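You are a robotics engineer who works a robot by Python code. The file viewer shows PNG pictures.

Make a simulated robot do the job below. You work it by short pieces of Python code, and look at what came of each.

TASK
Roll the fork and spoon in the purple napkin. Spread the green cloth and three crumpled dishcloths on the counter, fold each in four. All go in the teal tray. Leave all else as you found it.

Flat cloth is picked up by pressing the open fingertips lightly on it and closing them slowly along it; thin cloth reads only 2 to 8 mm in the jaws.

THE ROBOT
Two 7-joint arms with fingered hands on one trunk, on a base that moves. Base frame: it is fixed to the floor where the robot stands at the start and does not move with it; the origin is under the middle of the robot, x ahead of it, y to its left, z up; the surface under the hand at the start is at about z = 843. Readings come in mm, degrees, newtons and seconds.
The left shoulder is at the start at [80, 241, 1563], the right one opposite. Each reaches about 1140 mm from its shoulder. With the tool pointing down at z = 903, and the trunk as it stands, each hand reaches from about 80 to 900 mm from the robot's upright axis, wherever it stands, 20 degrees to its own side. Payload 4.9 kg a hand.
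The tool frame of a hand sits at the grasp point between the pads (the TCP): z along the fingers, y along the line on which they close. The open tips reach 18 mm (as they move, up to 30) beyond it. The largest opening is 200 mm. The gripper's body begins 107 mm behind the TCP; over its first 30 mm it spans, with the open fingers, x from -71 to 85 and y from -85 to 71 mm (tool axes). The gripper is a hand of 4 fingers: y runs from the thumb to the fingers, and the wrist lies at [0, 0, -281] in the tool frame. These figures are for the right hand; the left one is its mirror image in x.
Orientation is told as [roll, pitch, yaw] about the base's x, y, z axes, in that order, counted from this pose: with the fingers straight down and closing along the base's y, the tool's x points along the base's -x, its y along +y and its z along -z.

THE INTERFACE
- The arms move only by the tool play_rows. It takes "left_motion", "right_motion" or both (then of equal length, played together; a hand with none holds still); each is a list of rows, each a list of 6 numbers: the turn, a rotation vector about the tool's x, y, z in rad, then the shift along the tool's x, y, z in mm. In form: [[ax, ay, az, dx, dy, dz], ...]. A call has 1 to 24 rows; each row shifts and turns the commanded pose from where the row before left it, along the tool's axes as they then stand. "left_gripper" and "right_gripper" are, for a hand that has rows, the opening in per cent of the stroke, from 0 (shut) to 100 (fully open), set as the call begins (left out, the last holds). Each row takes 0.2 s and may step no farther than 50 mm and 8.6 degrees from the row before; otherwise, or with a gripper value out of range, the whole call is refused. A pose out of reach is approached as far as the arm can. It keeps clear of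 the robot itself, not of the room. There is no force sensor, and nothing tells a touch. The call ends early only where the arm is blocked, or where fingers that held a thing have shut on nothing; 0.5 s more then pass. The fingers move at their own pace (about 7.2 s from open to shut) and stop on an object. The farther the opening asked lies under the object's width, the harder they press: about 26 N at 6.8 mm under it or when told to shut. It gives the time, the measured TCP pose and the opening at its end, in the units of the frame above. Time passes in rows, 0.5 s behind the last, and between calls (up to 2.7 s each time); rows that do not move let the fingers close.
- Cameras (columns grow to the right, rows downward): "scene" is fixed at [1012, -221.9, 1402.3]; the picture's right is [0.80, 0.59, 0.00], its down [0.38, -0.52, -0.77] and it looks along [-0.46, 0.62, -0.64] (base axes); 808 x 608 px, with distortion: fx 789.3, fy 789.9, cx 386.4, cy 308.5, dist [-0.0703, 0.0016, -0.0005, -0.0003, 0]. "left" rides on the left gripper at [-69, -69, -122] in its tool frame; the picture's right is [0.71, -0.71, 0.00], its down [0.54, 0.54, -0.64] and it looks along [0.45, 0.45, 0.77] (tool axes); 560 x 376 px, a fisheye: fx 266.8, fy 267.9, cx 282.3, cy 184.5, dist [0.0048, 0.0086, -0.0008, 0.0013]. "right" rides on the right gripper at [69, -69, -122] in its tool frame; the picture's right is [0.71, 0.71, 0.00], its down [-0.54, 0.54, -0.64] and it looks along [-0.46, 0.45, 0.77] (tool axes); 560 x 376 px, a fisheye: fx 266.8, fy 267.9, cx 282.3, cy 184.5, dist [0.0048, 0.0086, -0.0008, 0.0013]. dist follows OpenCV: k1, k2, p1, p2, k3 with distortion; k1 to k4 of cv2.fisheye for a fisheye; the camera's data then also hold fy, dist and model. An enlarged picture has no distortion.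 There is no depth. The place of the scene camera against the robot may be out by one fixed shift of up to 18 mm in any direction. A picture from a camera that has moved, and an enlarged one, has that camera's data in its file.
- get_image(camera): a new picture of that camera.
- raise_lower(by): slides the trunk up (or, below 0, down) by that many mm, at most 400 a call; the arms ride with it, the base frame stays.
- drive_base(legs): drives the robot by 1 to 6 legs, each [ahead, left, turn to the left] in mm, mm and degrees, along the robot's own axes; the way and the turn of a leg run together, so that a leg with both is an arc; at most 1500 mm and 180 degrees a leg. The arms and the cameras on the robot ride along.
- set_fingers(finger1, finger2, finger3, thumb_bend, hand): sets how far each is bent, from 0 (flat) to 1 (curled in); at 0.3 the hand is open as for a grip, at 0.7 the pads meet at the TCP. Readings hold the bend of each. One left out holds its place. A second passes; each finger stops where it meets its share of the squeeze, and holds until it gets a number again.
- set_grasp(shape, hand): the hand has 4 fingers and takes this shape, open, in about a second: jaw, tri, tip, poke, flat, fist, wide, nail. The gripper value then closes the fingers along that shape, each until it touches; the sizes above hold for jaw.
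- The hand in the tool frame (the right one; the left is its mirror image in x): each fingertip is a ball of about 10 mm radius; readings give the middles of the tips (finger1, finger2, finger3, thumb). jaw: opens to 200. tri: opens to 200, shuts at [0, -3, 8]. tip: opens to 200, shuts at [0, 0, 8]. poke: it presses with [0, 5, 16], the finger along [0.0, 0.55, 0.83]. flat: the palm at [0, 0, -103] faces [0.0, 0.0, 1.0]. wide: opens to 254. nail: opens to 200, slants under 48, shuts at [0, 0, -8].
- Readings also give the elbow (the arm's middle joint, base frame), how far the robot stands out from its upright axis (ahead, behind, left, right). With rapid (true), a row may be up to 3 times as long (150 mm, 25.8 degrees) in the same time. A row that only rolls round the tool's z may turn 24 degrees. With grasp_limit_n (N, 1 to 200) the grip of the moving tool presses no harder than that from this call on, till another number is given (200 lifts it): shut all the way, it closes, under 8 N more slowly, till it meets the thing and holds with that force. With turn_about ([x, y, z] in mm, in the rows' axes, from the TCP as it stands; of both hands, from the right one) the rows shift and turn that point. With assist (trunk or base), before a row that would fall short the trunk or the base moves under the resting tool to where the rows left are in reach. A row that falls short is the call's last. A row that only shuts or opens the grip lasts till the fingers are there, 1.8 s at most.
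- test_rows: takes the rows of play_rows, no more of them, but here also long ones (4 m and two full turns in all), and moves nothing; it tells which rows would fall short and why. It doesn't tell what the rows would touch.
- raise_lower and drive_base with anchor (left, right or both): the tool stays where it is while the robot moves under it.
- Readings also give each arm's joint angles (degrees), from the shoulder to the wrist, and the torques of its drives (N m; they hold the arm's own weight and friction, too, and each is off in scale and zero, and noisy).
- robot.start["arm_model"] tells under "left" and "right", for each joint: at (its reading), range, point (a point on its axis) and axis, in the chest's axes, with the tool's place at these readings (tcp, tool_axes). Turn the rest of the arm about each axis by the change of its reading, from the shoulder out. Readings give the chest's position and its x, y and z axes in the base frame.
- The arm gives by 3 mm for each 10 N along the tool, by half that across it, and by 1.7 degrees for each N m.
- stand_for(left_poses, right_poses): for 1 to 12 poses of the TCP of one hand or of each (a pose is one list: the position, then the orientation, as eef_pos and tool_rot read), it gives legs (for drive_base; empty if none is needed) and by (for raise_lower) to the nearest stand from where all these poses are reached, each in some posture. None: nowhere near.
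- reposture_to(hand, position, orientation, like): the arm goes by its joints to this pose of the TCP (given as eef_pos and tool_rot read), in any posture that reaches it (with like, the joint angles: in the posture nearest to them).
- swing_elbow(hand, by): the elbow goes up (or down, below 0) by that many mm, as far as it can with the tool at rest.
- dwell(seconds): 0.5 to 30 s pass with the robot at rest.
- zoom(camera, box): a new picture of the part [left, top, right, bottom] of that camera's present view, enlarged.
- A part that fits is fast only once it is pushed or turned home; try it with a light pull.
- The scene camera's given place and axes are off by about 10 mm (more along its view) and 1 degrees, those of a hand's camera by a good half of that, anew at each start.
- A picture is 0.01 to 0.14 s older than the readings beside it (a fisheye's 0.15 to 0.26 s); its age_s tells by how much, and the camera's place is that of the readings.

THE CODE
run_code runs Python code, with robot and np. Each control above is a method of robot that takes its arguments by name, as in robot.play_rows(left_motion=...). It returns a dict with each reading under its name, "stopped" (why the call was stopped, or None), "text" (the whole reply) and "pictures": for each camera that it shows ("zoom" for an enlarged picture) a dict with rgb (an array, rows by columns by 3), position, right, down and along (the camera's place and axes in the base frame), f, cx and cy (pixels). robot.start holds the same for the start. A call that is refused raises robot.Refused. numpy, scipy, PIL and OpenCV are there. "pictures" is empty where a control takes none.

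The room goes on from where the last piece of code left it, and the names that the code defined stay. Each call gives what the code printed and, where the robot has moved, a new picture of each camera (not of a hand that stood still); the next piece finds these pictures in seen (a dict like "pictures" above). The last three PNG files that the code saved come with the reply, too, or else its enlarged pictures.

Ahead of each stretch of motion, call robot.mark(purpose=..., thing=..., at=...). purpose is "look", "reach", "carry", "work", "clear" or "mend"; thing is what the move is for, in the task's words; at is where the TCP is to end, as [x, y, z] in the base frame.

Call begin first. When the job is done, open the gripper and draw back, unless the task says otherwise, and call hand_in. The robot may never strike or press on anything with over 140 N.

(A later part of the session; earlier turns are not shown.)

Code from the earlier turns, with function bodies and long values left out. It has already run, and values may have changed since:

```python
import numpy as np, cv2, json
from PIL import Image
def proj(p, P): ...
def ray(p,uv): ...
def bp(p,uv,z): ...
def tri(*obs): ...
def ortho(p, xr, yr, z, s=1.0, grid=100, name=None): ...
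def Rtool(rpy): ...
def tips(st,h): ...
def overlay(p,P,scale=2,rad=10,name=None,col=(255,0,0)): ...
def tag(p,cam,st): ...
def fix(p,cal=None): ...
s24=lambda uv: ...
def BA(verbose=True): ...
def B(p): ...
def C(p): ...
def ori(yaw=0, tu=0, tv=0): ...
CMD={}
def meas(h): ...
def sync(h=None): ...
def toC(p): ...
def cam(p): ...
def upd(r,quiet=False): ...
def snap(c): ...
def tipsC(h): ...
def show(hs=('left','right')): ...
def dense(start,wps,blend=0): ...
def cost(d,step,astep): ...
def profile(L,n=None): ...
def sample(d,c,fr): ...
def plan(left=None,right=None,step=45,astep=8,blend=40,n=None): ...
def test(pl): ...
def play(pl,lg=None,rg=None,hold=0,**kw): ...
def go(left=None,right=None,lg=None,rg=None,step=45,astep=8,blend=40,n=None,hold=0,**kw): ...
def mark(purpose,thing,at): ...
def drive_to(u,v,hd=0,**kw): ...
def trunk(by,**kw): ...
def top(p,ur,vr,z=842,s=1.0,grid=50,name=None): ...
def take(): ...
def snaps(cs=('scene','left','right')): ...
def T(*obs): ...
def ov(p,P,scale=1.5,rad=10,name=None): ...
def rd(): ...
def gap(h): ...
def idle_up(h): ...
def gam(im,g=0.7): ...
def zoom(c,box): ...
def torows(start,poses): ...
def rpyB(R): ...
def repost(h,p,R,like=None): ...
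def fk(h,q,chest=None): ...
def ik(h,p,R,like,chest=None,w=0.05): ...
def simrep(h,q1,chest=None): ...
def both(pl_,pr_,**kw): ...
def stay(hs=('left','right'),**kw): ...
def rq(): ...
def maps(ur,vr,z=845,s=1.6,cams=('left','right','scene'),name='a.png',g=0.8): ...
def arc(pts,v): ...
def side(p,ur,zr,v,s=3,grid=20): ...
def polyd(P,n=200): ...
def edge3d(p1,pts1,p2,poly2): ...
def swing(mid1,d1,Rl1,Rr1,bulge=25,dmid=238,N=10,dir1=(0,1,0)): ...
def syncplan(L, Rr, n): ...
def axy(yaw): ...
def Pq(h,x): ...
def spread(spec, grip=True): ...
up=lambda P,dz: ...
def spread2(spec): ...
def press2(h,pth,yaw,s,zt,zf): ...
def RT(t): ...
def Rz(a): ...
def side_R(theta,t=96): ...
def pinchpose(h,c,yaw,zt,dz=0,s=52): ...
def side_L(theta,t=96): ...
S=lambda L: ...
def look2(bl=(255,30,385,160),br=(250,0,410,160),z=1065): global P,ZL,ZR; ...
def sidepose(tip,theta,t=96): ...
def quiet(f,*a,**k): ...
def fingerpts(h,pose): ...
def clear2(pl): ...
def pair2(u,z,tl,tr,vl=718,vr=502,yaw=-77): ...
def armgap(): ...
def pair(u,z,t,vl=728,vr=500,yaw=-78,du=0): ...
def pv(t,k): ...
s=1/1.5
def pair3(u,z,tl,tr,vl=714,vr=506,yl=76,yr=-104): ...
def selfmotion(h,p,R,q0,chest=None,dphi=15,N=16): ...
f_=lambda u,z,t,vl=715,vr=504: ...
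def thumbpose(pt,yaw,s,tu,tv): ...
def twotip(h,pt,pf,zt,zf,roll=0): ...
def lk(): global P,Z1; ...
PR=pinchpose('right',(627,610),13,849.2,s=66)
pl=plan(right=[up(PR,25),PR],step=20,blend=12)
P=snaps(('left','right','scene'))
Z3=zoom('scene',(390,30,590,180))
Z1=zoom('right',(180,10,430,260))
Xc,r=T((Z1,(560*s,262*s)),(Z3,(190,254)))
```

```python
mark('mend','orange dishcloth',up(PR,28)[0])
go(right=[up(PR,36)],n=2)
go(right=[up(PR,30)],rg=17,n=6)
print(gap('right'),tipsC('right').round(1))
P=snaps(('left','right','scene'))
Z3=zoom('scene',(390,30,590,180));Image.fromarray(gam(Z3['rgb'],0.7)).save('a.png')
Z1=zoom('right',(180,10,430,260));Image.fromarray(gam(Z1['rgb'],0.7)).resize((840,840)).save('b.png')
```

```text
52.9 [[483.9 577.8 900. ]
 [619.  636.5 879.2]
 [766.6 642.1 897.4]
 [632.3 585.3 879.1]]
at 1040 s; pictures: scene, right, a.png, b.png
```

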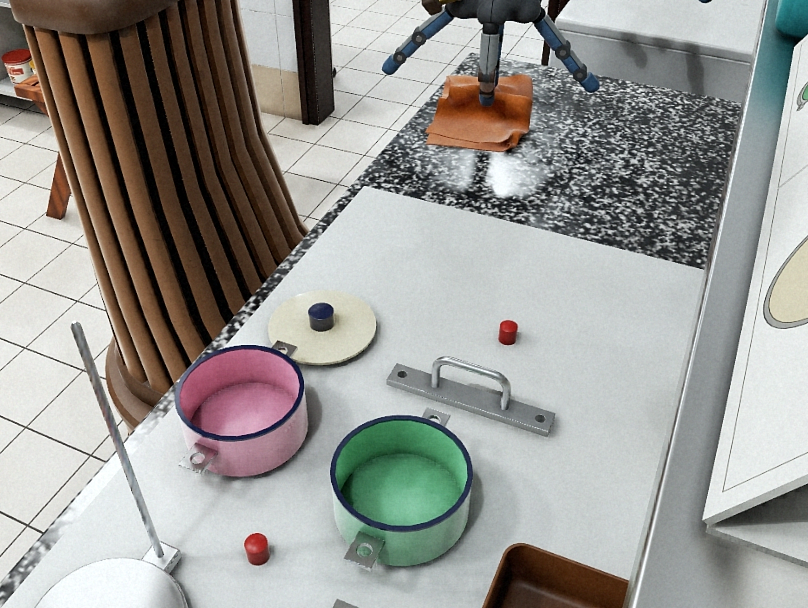

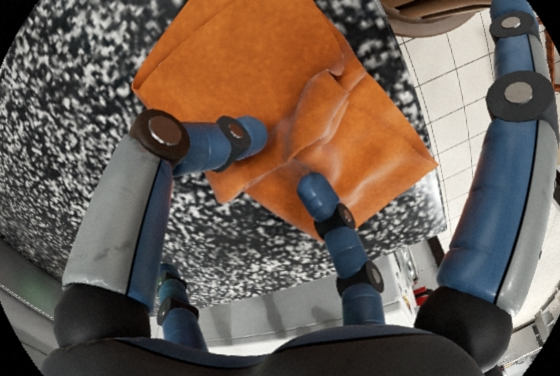

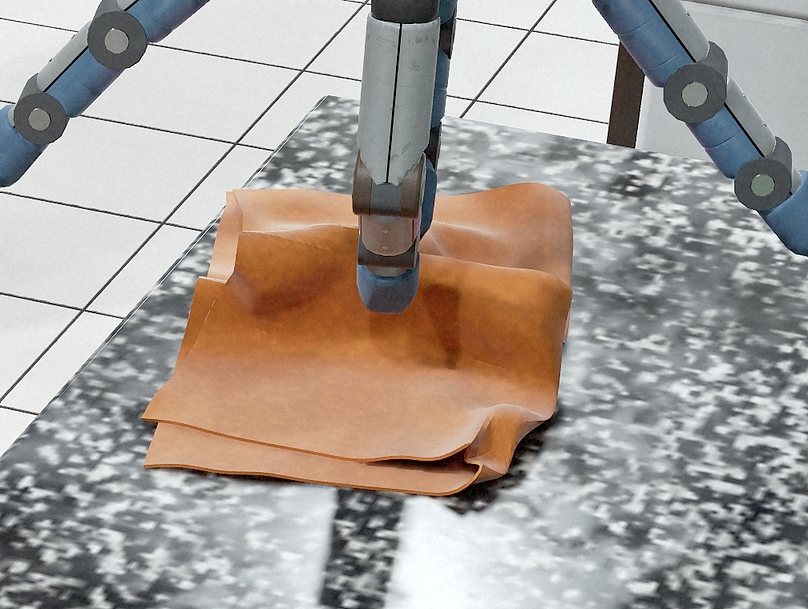

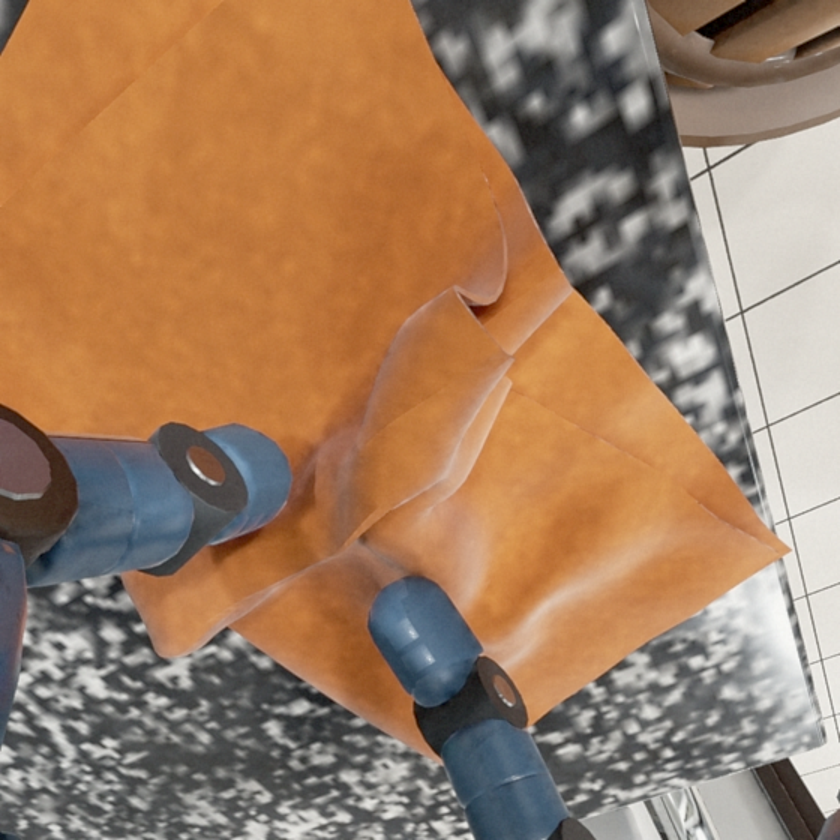

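```python
E=edge3d(Z1,np.array([(440,482),(390,512),(358,542),(300,573),(240,608)])*s,Z3,np.array([(240,233),(300,227),(355,230),(420,253),(470,262),(520,268),(565,283)]))
print(T((Z1,(570*s,290*s)),(Z3,(197,278))))
```

```text
[293.33333333 321.33333333] [595.5 603.2 887.1] [0.1 0.1]
[260.         341.33333333] [607.  603.3 888.6] [0.1 0.1]
[238.66666667 361.33333333] [617.1 607.6 886.5] [0.1 0.1]
[200. 382.] [634.4 611.  881.9] [0.1 0.1]
[160.         405.33333333] [652.8 612.5 881.2] [0.2 0.2]
(array([558.5, 591.1, 865.5]), array([0.2, 0.2]))
at 1040 s; pictures: none, as the robot has not moved
```

```python
PR=pinchpose('right',(627.5,607.5),13,853,s=53)
mark('mend','orange dishcloth',PR[0])
go(right=[PR],n=4)
stay(('right',),rg=0,grasp_limit_n=13)
print(gap('right'),tipsC('right').round(1))
mark('work','orange dishcloth',PR[0]+np.array([0,0,135]))
go(right=[up(PR,55)],n=4)
print(gap('right'))
P=snaps(('left','right','scene'))
Z3=zoom('scene',(390,10,590,160));Image.fromarray(gam(Z3['rgb'],0.7)).save('a.png')
Z1=zoom('right',(180,10,430,260));Image.fromarray(gam(Z1['rgb'],0.7)).resize((840,840)).save('b.png')
```

```text
19.2 [[498.3 579.3 866.6]
 [625.7 616.6 851.8]
 [753.6 638.1 862.8]
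 [630.  598.  853.2]]
19.2
at 1044 s; pictures: scene, right, a.png, b.png
```

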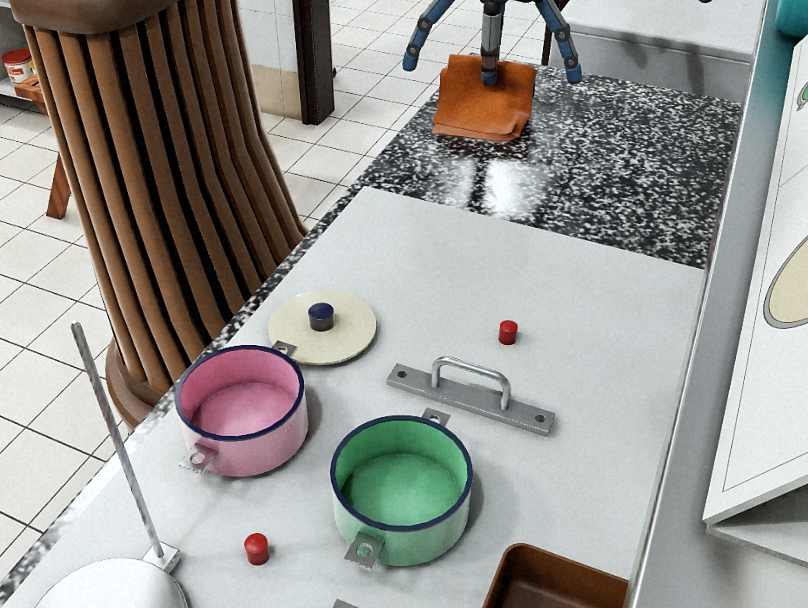

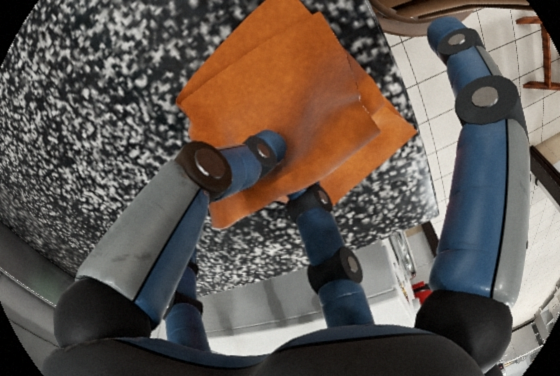

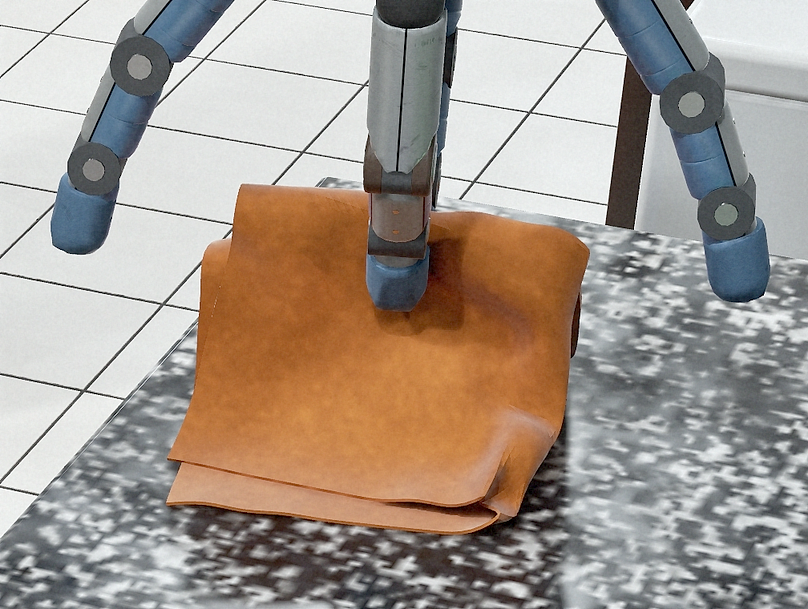

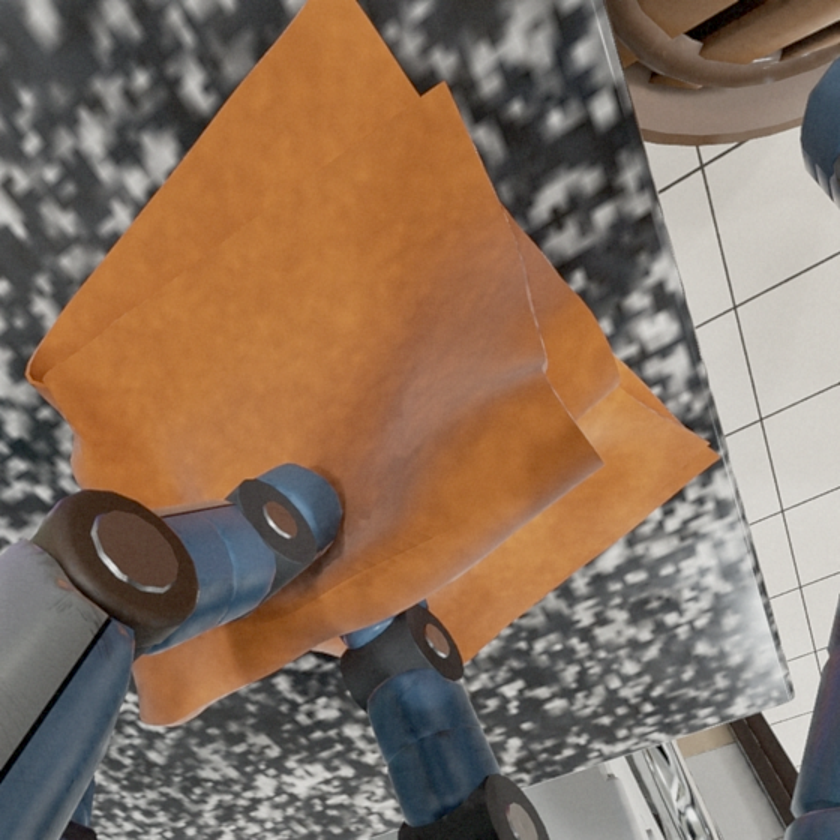

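```python
print(T((Z1,(618*s,372*s)),(Z3,(205,252))));print(T((Z1,(603*s,465*s)),(Z3,(241,185))));print(tipsC('right').round(1))
print(T((Z1,(443*s,82*s)),(Z3,(167,458))))
```

```text
(array([555.7, 606. , 900.4]), array([1.4, 1.4]))
(array([567.6, 605.5, 928.1]), array([0.7, 0.7]))
[[513.6 581.9 910.6]
 [625.1 616.2 904.6]
 [740.9 634.5 910.2]
 [629.4 597.6 906.1]]
(array([562.2, 553. , 844.4]), array([0.1, 0.1]))
at 1044 s; pictures: none, as the robot has not moved
```

```python
go(right=[up(PR,128)],step=16)
print(gap('right'))
P=snaps(('left','right','scene'))
Z3=zoom('scene',(390,0,590,150));Image.fromarray(gam(Z3['rgb'],0.7)).save('a.png')
Z1=zoom('right',(180,10,430,260));Image.fromarray(gam(Z1['rgb'],0.7)).resize((840,840)).save('b.png');print(tipsC('right').round(1))
```

```text
19.2
[[513.7 581.5 984.2]
 [625.2 615.8 978. ]
 [740.4 633.8 983.9]
 [629.5 597.2 979.5]]
at 1046 s; pictures: scene, right, a.png, b.png
```

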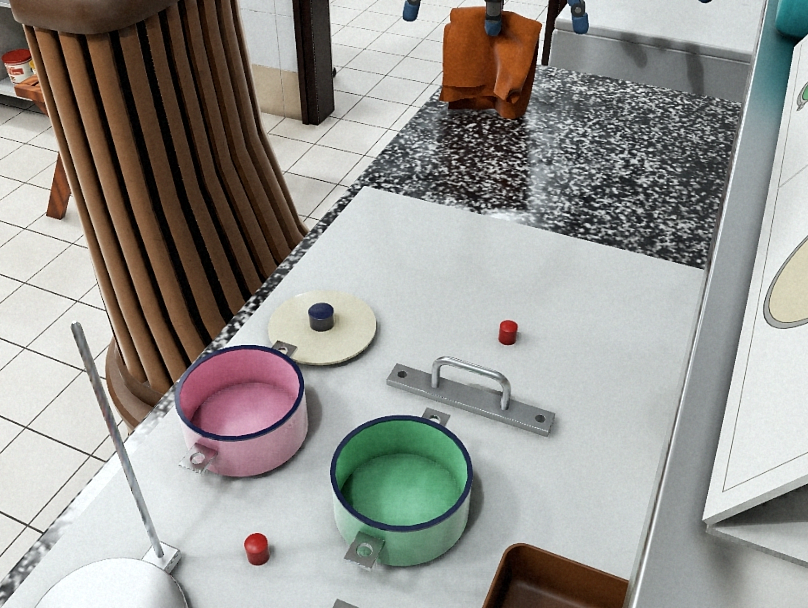

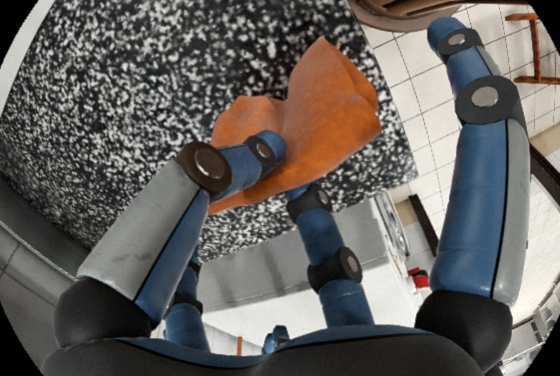

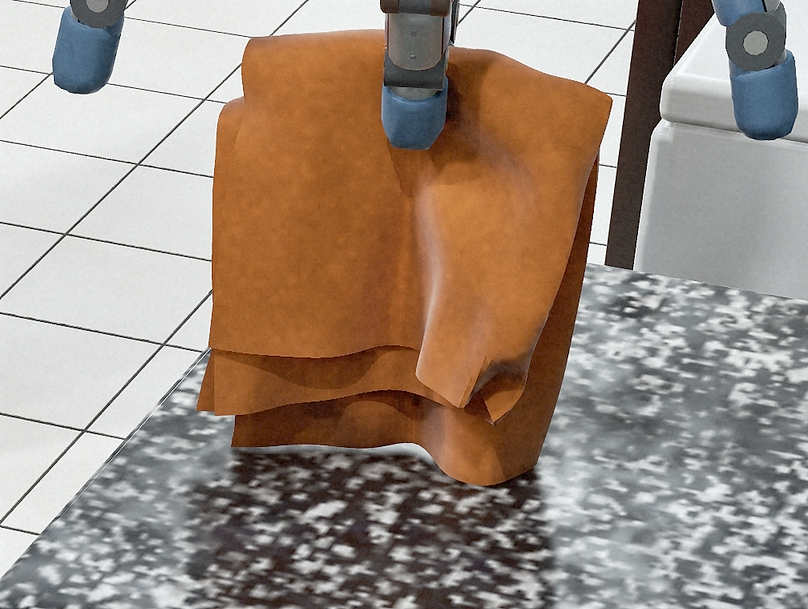

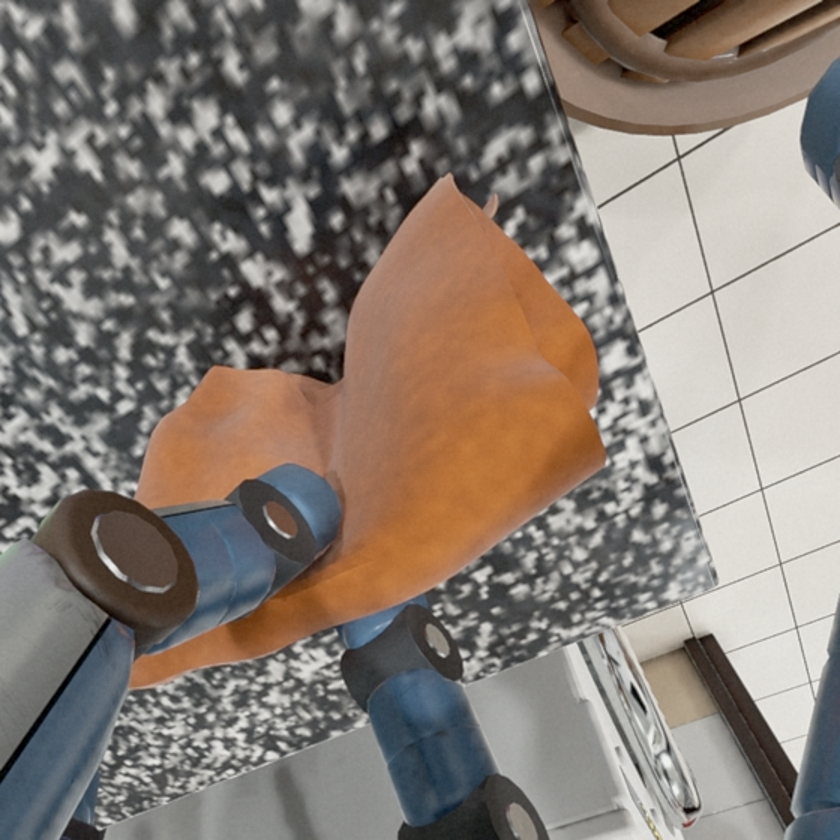

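```python
c3=cam(Z3)
def onplane(c,uv,p0,n):
    d=ray(c,uv);t=((np.array(p0)-c['position'])@n)/(d@n);return (c['position']+t*d).round(1)
n=np.array([-0.225,0.974,0]);p0=np.array([627.3,606.5,979])
for nm,uv in (('near outer',(210,349)),('near inner',(214,414)),('far a',(232,446)),('far b',(197,410)),('near fold corner',(495,425)),('far fold',(490,487)),('crest outer',(247,40)),('crest inner',(222,110)),('crest fold',(612,98))):
    print(nm,[onplane(c3,uv,p0+n*o,n) for o in (-25,0,25)])
print(T((Z1,(450*s,174*s)),(Z3,(214,414))),T((Z1,(450*s,174*s)),(Z3,(210,349))),T((Z1,(495*s,195*s)),(Z3,(197,410))),T((Z1,(495*s,195*s)),(Z3,(232,446))))
P['left']=snap('left');Image.fromarray(gam(P['left']['rgb'],0.8)).resize((1120,752)).save('a.png')
```

```text
near outer [array([570.8, 567.8, 897.7]), array([562.3, 591.5, 885.9]), array([553.8, 615.2, 874. ])]
near inner [array([573.3, 568.4, 872.9]), array([564.8, 592.1, 860.4]), array([556.4, 615.8, 847.9])]
far a [array([580.2, 570. , 860.9]), array([572. , 593.7, 848.2]), array([563.7, 617.5, 835.4])]
far b [array([567.2, 567. , 873.9]), array([558.6, 590.6, 861.4]), array([550. , 614.3, 849. ])]
near fold corner [array([671.6, 591.1, 877.8]), array([665.5, 615.3, 865.5]), array([659.4, 639.6, 853.2])]
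far fold [array([672.2, 591.2, 853.6]), array([666.2, 615.5, 840.7]), array([660.1, 639.7, 827.8])]
crest outer [array([ 578.2,  569.5, 1008.2]), array([569.9, 593.2, 998.9]), array([561.5, 617. , 989.7])]
crest inner [array([571.1, 567.9, 984. ]), array([562.6, 591.6, 974.2]), array([554.1, 615.2, 964.4])]
crest fold [array([697. , 597. , 997.2]), array([691.6, 621.3, 987.8]), array([686.1, 645.7, 978.3])]
(array([567.5, 581.3, 865.8]), array([1.1, 1.1])) (array([568. , 574.8, 894.1]), array([0.3, 0.3])) (array([556.8, 595.3, 858.9]), array([0.2, 0.1])) (array([561.8, 602. , 842.3]), array([6.9, 6.9]))
at 1046 s; pictures: a.png
```

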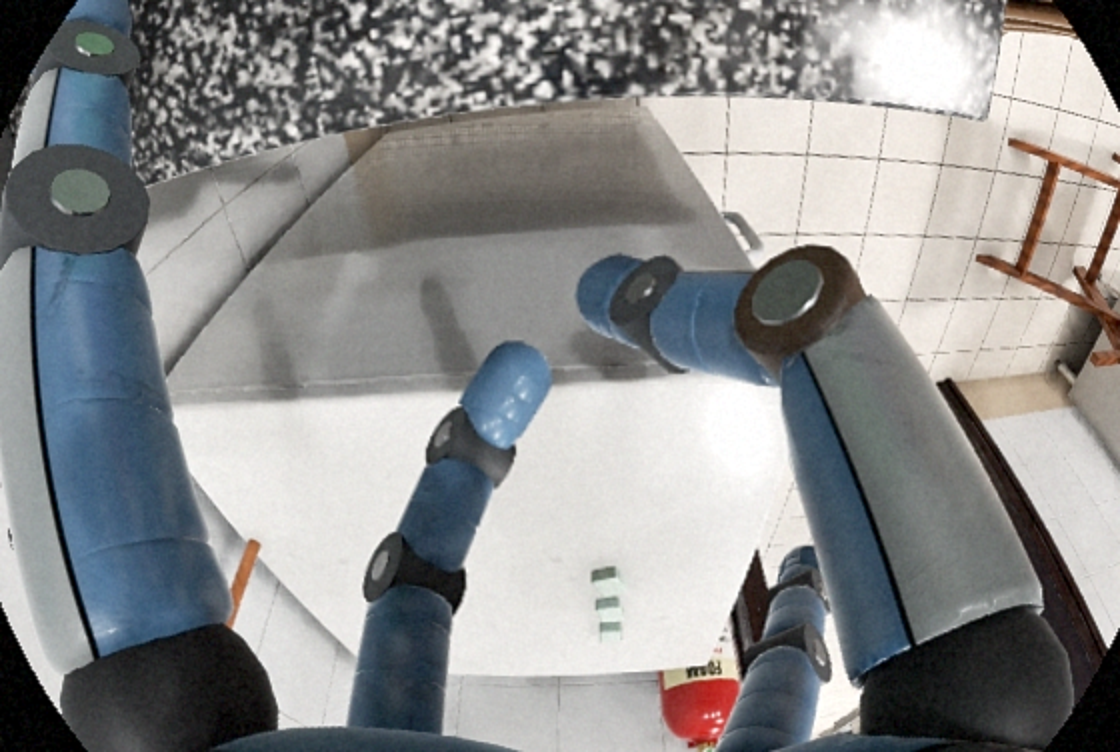

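```python
Q=(Pq('right',(660,575,1004)),ori(0,0,0))
mark('work','orange dishcloth',Q[0])
go(right=[up(CMD['right'],16),Q],step=16,blend=15,hold=1)
print(gap('right'));print(tipsC('right').round(1))
P=snaps(('left','right','scene'))
Z3=zoom('scene',(420,0,620,150));Image.fromarray(gam(Z3['rgb'],0.7)).save('a.png')
Z1=zoom('right',(180,10,430,260));Image.fromarray(gam(Z1['rgb'],0.7)).resize((840,840)).save('b.png')
```

```text
19.2
[[543.2 575.5 999.3]
 [659.6 584.  992.9]
 [775.9 575.9 998.6]
 [659.6 564.9 994.5]]
at 1048 s; pictures: scene, right, a.png, b.png
```

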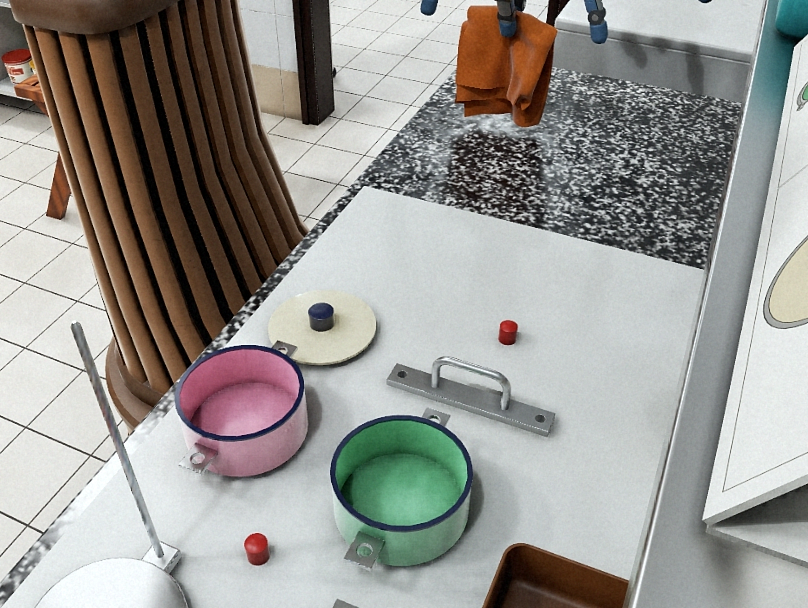

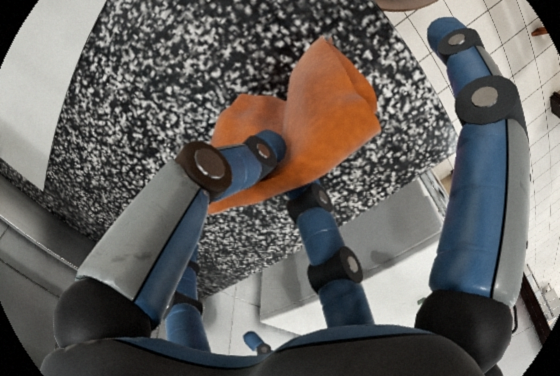

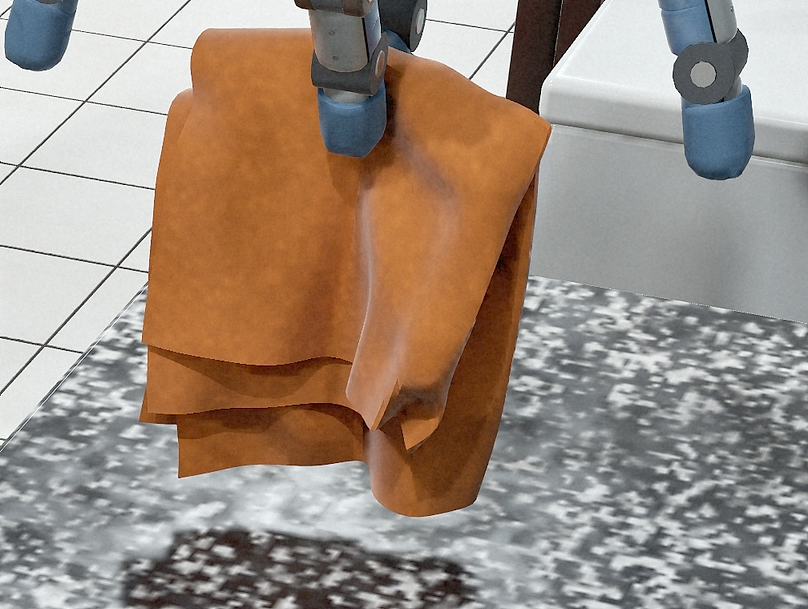

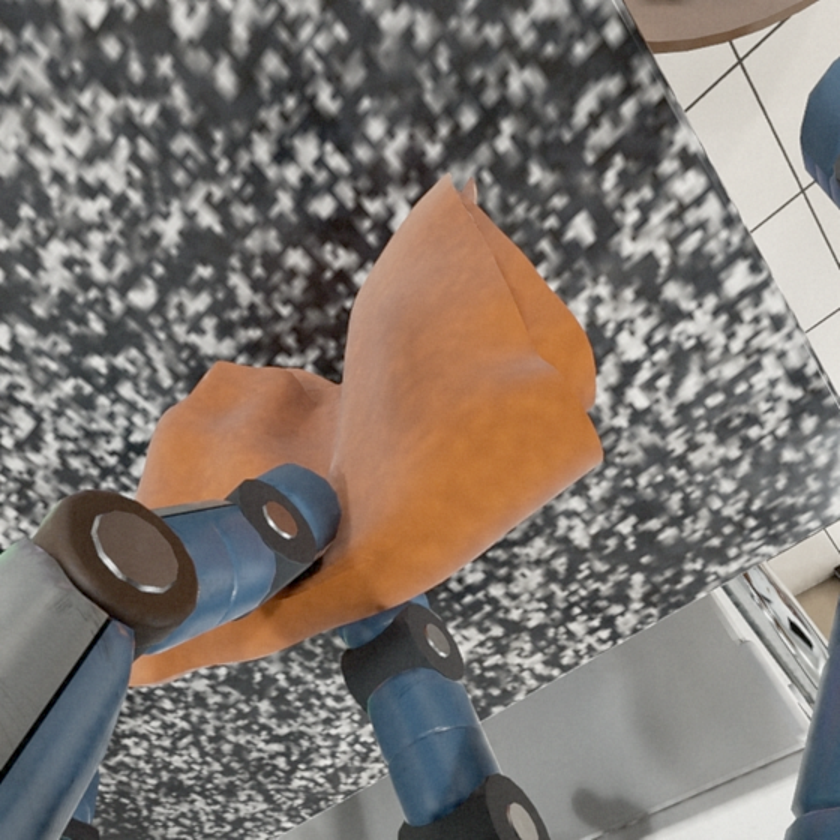

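```python
c3=cam(Z3);n=np.array([0,1.,0]);p0=np.array([659.6,574.5,993.7])
print(T((Z1,(450*s,174*s)),(Z3,(143,342))),T((Z1,(472*s,180*s)),(Z3,(139,421))),T((Z1,(213*s,363*s)),(Z3,(373,430))))
for nm,uv in (('near inner',(147,411)),('far outer',(178,477)),('near fold corner',(408,452)),('far fold',(415,516)),('far fold2',(475,505))):
    print(nm,[onplane(c3,uv,p0+n*o,n) for o in (-15,0,15)])
```

```text
(array([594. , 556.1, 910.1]), array([0.3, 0.3])) (array([589.9, 570.2, 872.9]), array([0.2, 0.2])) (array([682.6, 545.2, 899.5]), array([0.1, 0. ]))
near inner [array([596.2, 559.5, 883. ]), array([591.2, 574.5, 875.2]), array([586.1, 589.5, 867.4])]
far outer [array([609.5, 559.5, 859.9]), array([604.6, 574.5, 851.7]), array([599.8, 589.5, 843.6])]
near fold corner [array([692.3, 559.5, 886.7]), array([688.7, 574.5, 878.9]), array([685.1, 589.5, 871.2])]
far fold [array([697.5, 559.5, 863.2]), array([694. , 574.5, 855.1]), array([690.5, 589.5, 847. ])]
far fold2 [array([718. , 559.5, 871.9]), array([714.9, 574.5, 863.9]), array([711.7, 589.5, 855.9])]
at 1048 s; pictures: none, as the robot has not moved
```

```python
def tippose(h,tip,R): return (Pq(h,np.array(tip,float)-8*R[:,2]),R)
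def f2pose(pt,R): return (Pq('left',np.array(pt,float)-R@np.array([0,6.5,8.])),R)
WR=[tippose('right',(660,560,984),ori(0,0,12)),tippose('right',(660,528,955),ori(0,0,24)),tippose('right',(660,502,934),ori(0,0,30))]
WL=[f2pose((740,780,980),ori(-20,0,-15)),f2pose((692,660,900),ori(0,0,-32))]
pl=plan(left=WL,right=WR,step=25,blend=20)
r=quiet(test,pl);print(len(pl['left']),r['text'][:300],clear2(pl))
for rv,rz,lv in ((502,934,575),(512,955,575),(520,958,575)):
    print(clear2({'left':[f2pose((692,lv,853),ori(0,0,-32))],'right':[tippose('right',(660,rv,rz),ori(0,0,30))]}))
print(quiet(test,plan(left=WL+[f2pose((692,580,853),ori(0,0,-32))]))['text'][:300])
```

```text
12 every row is in reach
left fingertips at the last pose, as now bent (base frame): [[675.0, 830.0, 922.0], [532.0, 804.0, 894.0], [391.0, 767.0, 922.0], [539.0, 772.0, 914.0]]
right fingertips at the last pose, as now bent (base frame): [[422.0, 608.0, 936.0], [533.0, 642.0, 935.0], [648.0, 658.0, 93 [174. 177. 171. 161. 154. 147. 140. 135. 129. 124. 119. 117.]
[51.]
[51.]
[48.]
every row is in reach
left fingertips at the last pose, as now bent (base frame): [[693.0, 752.0, 875.0], [549.0, 726.0, 847.0], [409.0, 689.0, 875.0], [556.0, 694.0, 867.0]]
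at 1048 s; pictures: scene
```

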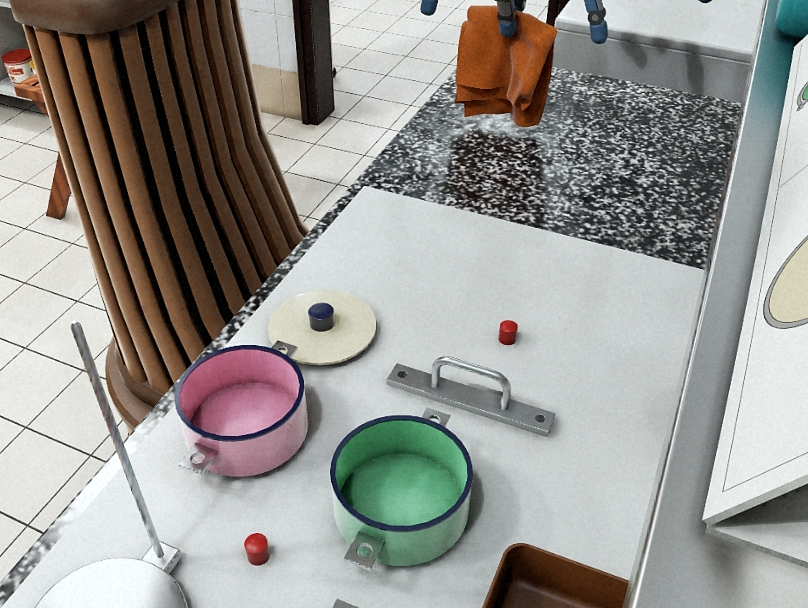

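```python
mark('mend','orange dishcloth',WR[-1][0])
play(pl,lg=0)
idle_up('left')
show();print(gap('right'),gap('left'),tipsC('left').round())
P=snaps(('left','right','scene'))
Z3=zoom('scene',(400,10,620,175));Image.fromarray(gam(Z3['rgb'],0.7)).save('a.png')
Image.fromarray(gam(np.hstack([top(P['left'],(560,760),(460,660),843,3.5,grid=20),top(P['right'],(560,760),(460,660),843,3.5,grid=20)]),0.7)).save('b.png')
```

```text
left tcp [693.8 657.6 911.2] err [-0.2 -1.8  0.6] 0.3 w 131.0 fingers q [-59.3, -5.0, 57.6, 85.8, 36.6, -83.8, 87.0] elbow [ 288.  810. 1241.]
right tcp [659.  498.1 941.5] err [-0.5 -0.7  0.3] 0.4 w 0.0 tip q [13.1, -8.5, -18.7, 96.3, 26.9, -85.2, -85.9] elbow [ 246.  314. 1240.]
t 1053.0 base [188. 535.] 0.6 chest z 1688.2
20.5 14.8 [[838. 664. 920.]
 [693. 660. 899.]
 [554. 663. 920.]
 [693. 647. 906.]]
at 1053 s; pictures: scene, right, left, a.png, b.png
```

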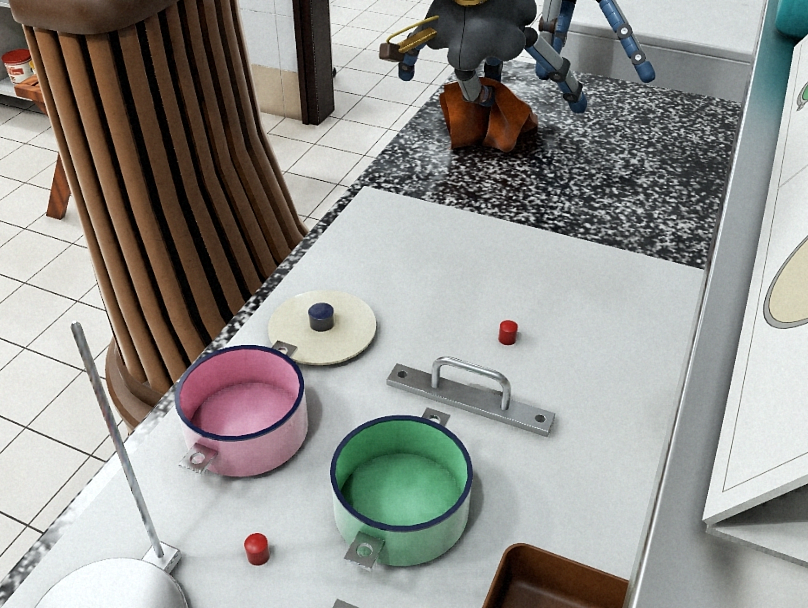

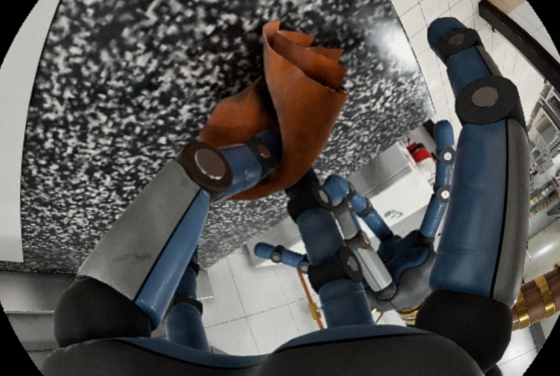

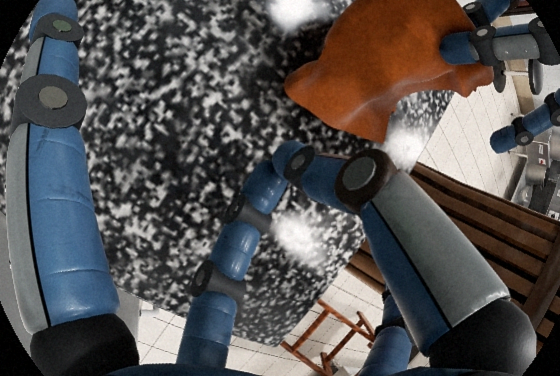

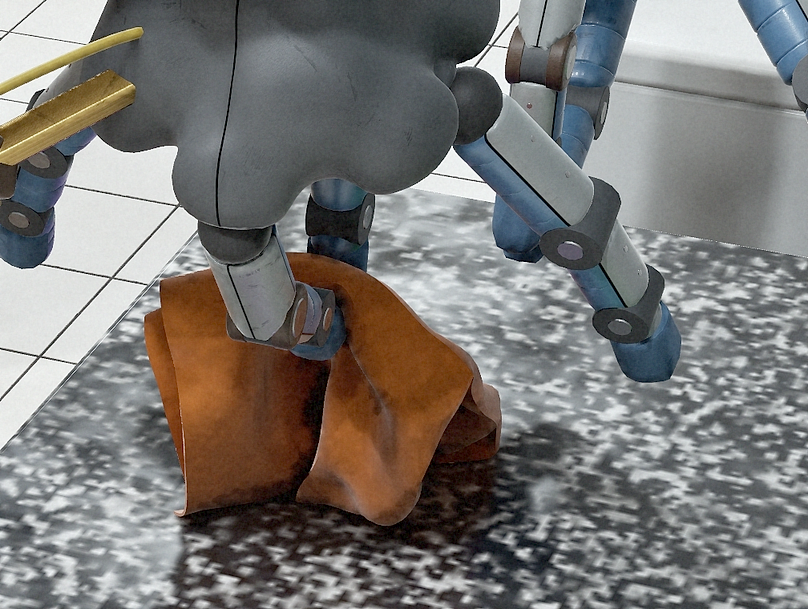

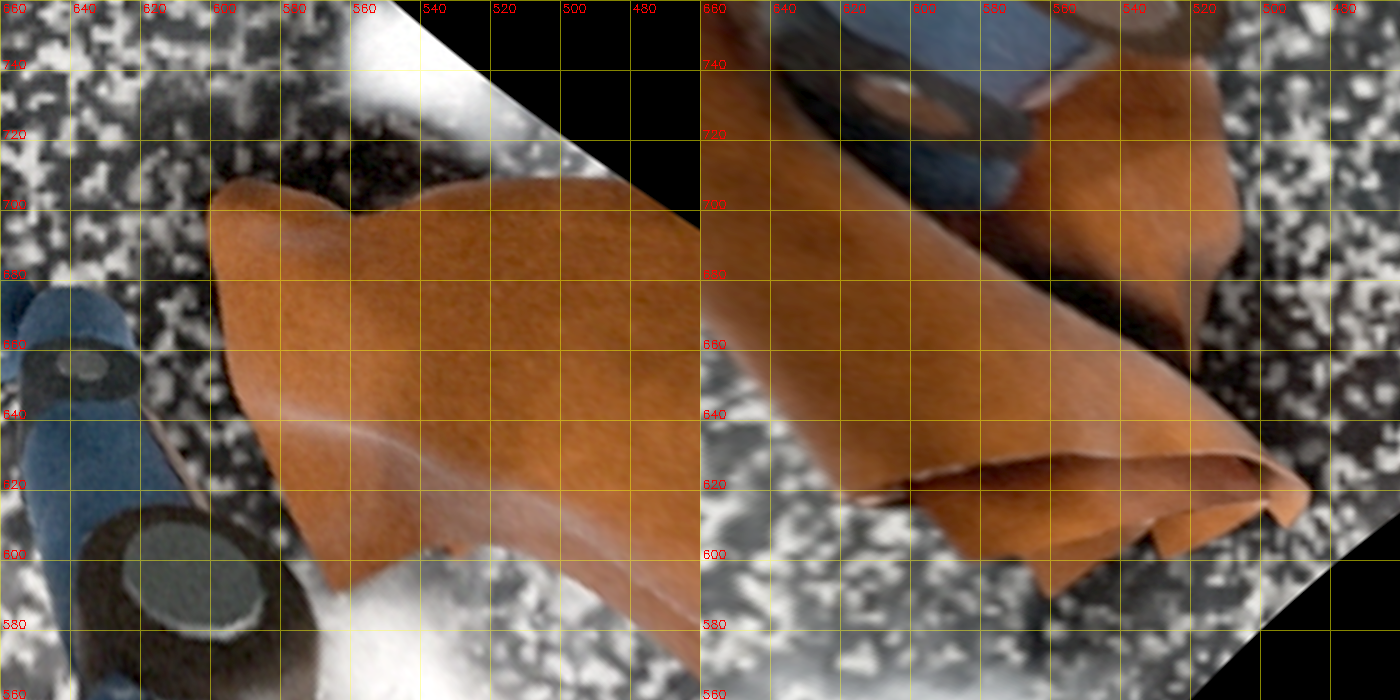

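```python
RLp=ori(0,0,-32)
F0=f2pose((680,587,851),RLp)
pl=plan(left=[up(F0,25),F0],step=18,blend=15)
full={'left':pl['left'],'right':[CMD['right']]*len(pl['left'])}
r=quiet(test,pl);print(r['text'][:100],clear2(full))
if 'short' not in r['text']:
    mark('mend','orange dishcloth',F0[0]);play(pl)
    print(tipsC('left').round(1))
    P=snaps(('left','right','scene'))
    Z3=zoom('scene',(400,10,620,175));Image.fromarray(gam(Z3['rgb'],0.7)).save('a.png')
    Z1=zoom('left',(200,0,480,280));Image.fromarray(gam(Z1['rgb'],0.7)).resize((840,840)).save('b.png')
```

```text
every row is in reach
left fingertips at the last pose, as now bent (base frame): [[678.0, 755.0, 87 [109.  95.  81.  67.  54.  54.  55.]
[[827.2 590.8 874.1]
 [680.9 586.1 850.6]
 [541.8 589.2 871.3]
 [681.  573.  857.7]]
at 1055 s; pictures: scene, left, a.png, b.png
```

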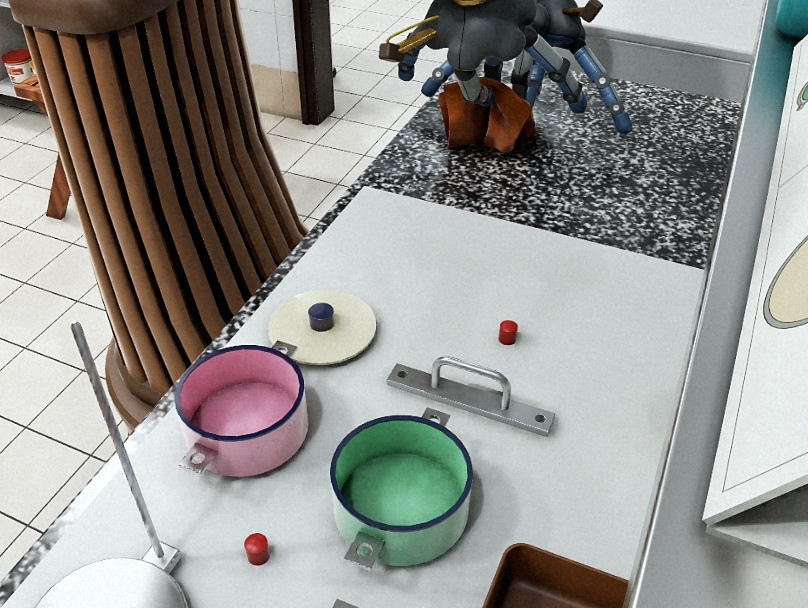

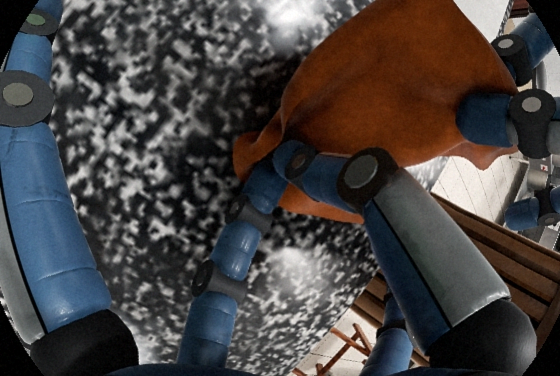

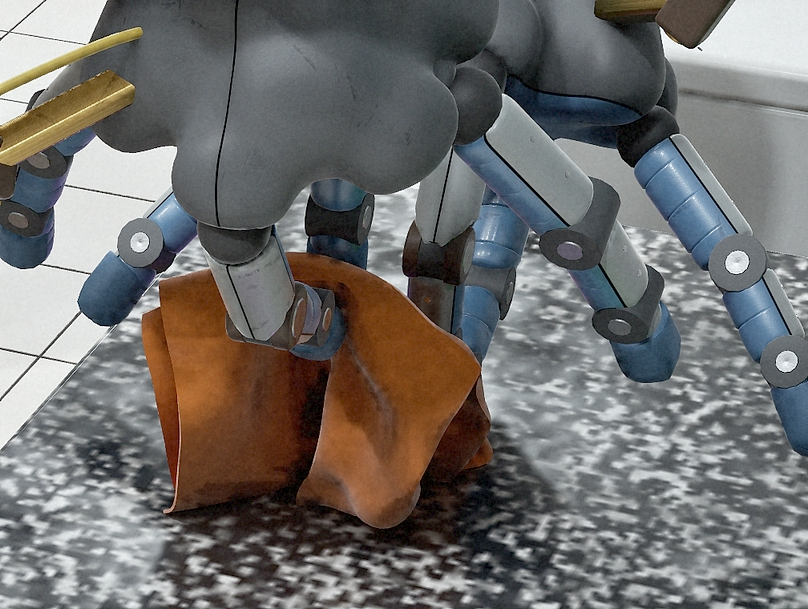

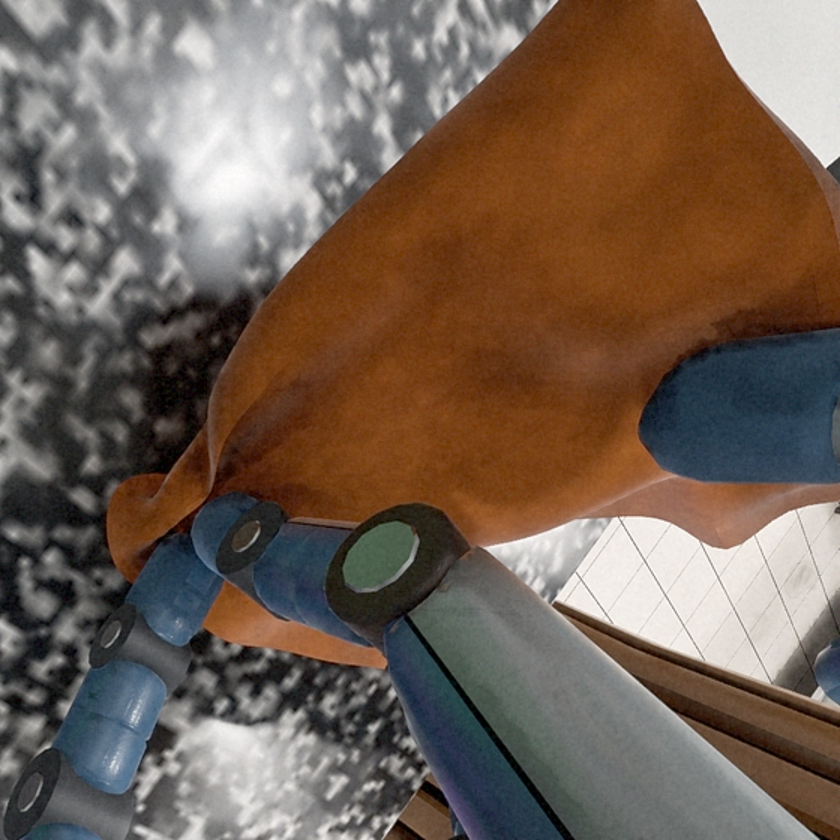

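```python
def sepn(z,R_=121): return np.sqrt(R_**2-(z-843)**2)
key=[(586-sepn(954),954,30),(562,949,26),(600,917,16),(634,882,6),(657,858,0)]
F1=f2pose((680,587,849.6),RLp)
L=[];Rr=[]
for v,z,t in key:
    Rr.append(tippose('right',(660,v,z),ori(0,0,t)));L.append(f2pose((680,v+sepn(z)+1,849.6),RLp))
print([k[0] for k in key],[l[0].round() for l in L])
mid=tippose('right',(660,516,945),ori(0,0,30))
plA=syncplan([F1,F1],[mid,Rr[0]],4)
print(clear2(plA),clear2({'left':L,'right':Rr}))
r=quiet(test,{'left':plA['left']+L[1:],'right':plA['right']+Rr[1:]});print(r['text'][:400])
```

```text
[np.float64(537.8336216848309), 562, 600, 634, 657] [array([682., 586., 860.]), array([682., 621., 860.]), array([682., 696., 860.]), array([682., 749., 860.]), array([682., 777., 860.])]
[51. 47. 40. 36.] [36. 40. 55. 45. 43.]
every row is in reach
left fingertips at the last pose, as now bent (base frame): [[637.0, 943.0, 872.0], [497.0, 906.0, 849.0], [360.0, 880.0, 869.0], [499.0, 894.0, 857.0]]
right fingertips at the last pose, as now bent (base frame): [[388.0, 760.0, 860.0], [500.0, 794.0, 854.0], [615.0, 810.0, 861.0], [504.0, 774.0, 855.0]]
at 1055 s; pictures: scene
```

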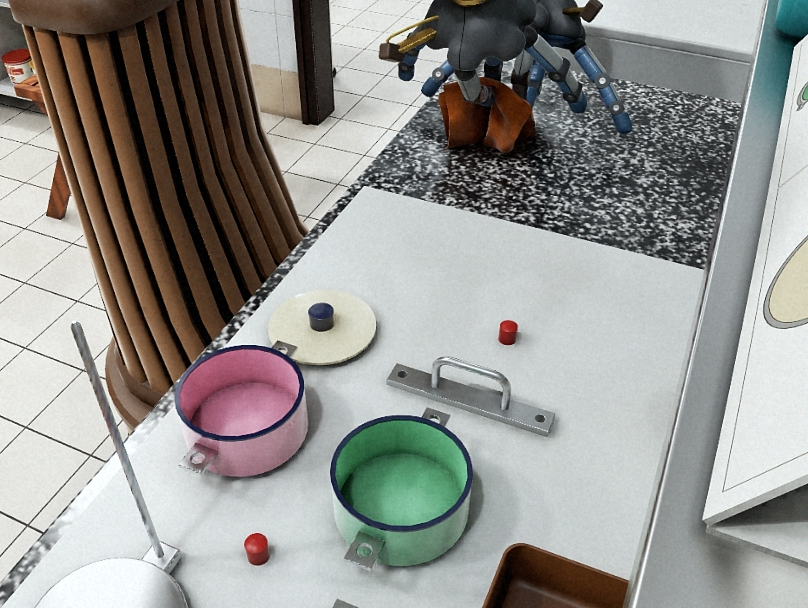

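```python
R0_=tippose('right',(660,531,952),ori(0,0,30))
plA=syncplan([F1,F1],[mid,R0_],4);print(clear2(plA))
mark('mend','orange dishcloth',R0_[0]);play(plA)
print(tipsC('left').round(1),gap('right'))
P=snaps(('left','right','scene'))
Z3=zoom('scene',(400,10,620,175));Image.fromarray(gam(Z3['rgb'],0.7)).save('a.png')
Z1=zoom('right',(180,0,430,250));Image.fromarray(gam(Z1['rgb'],0.7)).resize((840,840)).save('b.png')
```

```text
[51. 47. 43. 39.]
[[827.  591.1 873.1]
 [681.4 585.5 851.3]
 [541.7 589.6 870.2]
 [681.6 572.  857.5]] 20.5
at 1056 s; pictures: scene, right, a.png, b.png
```

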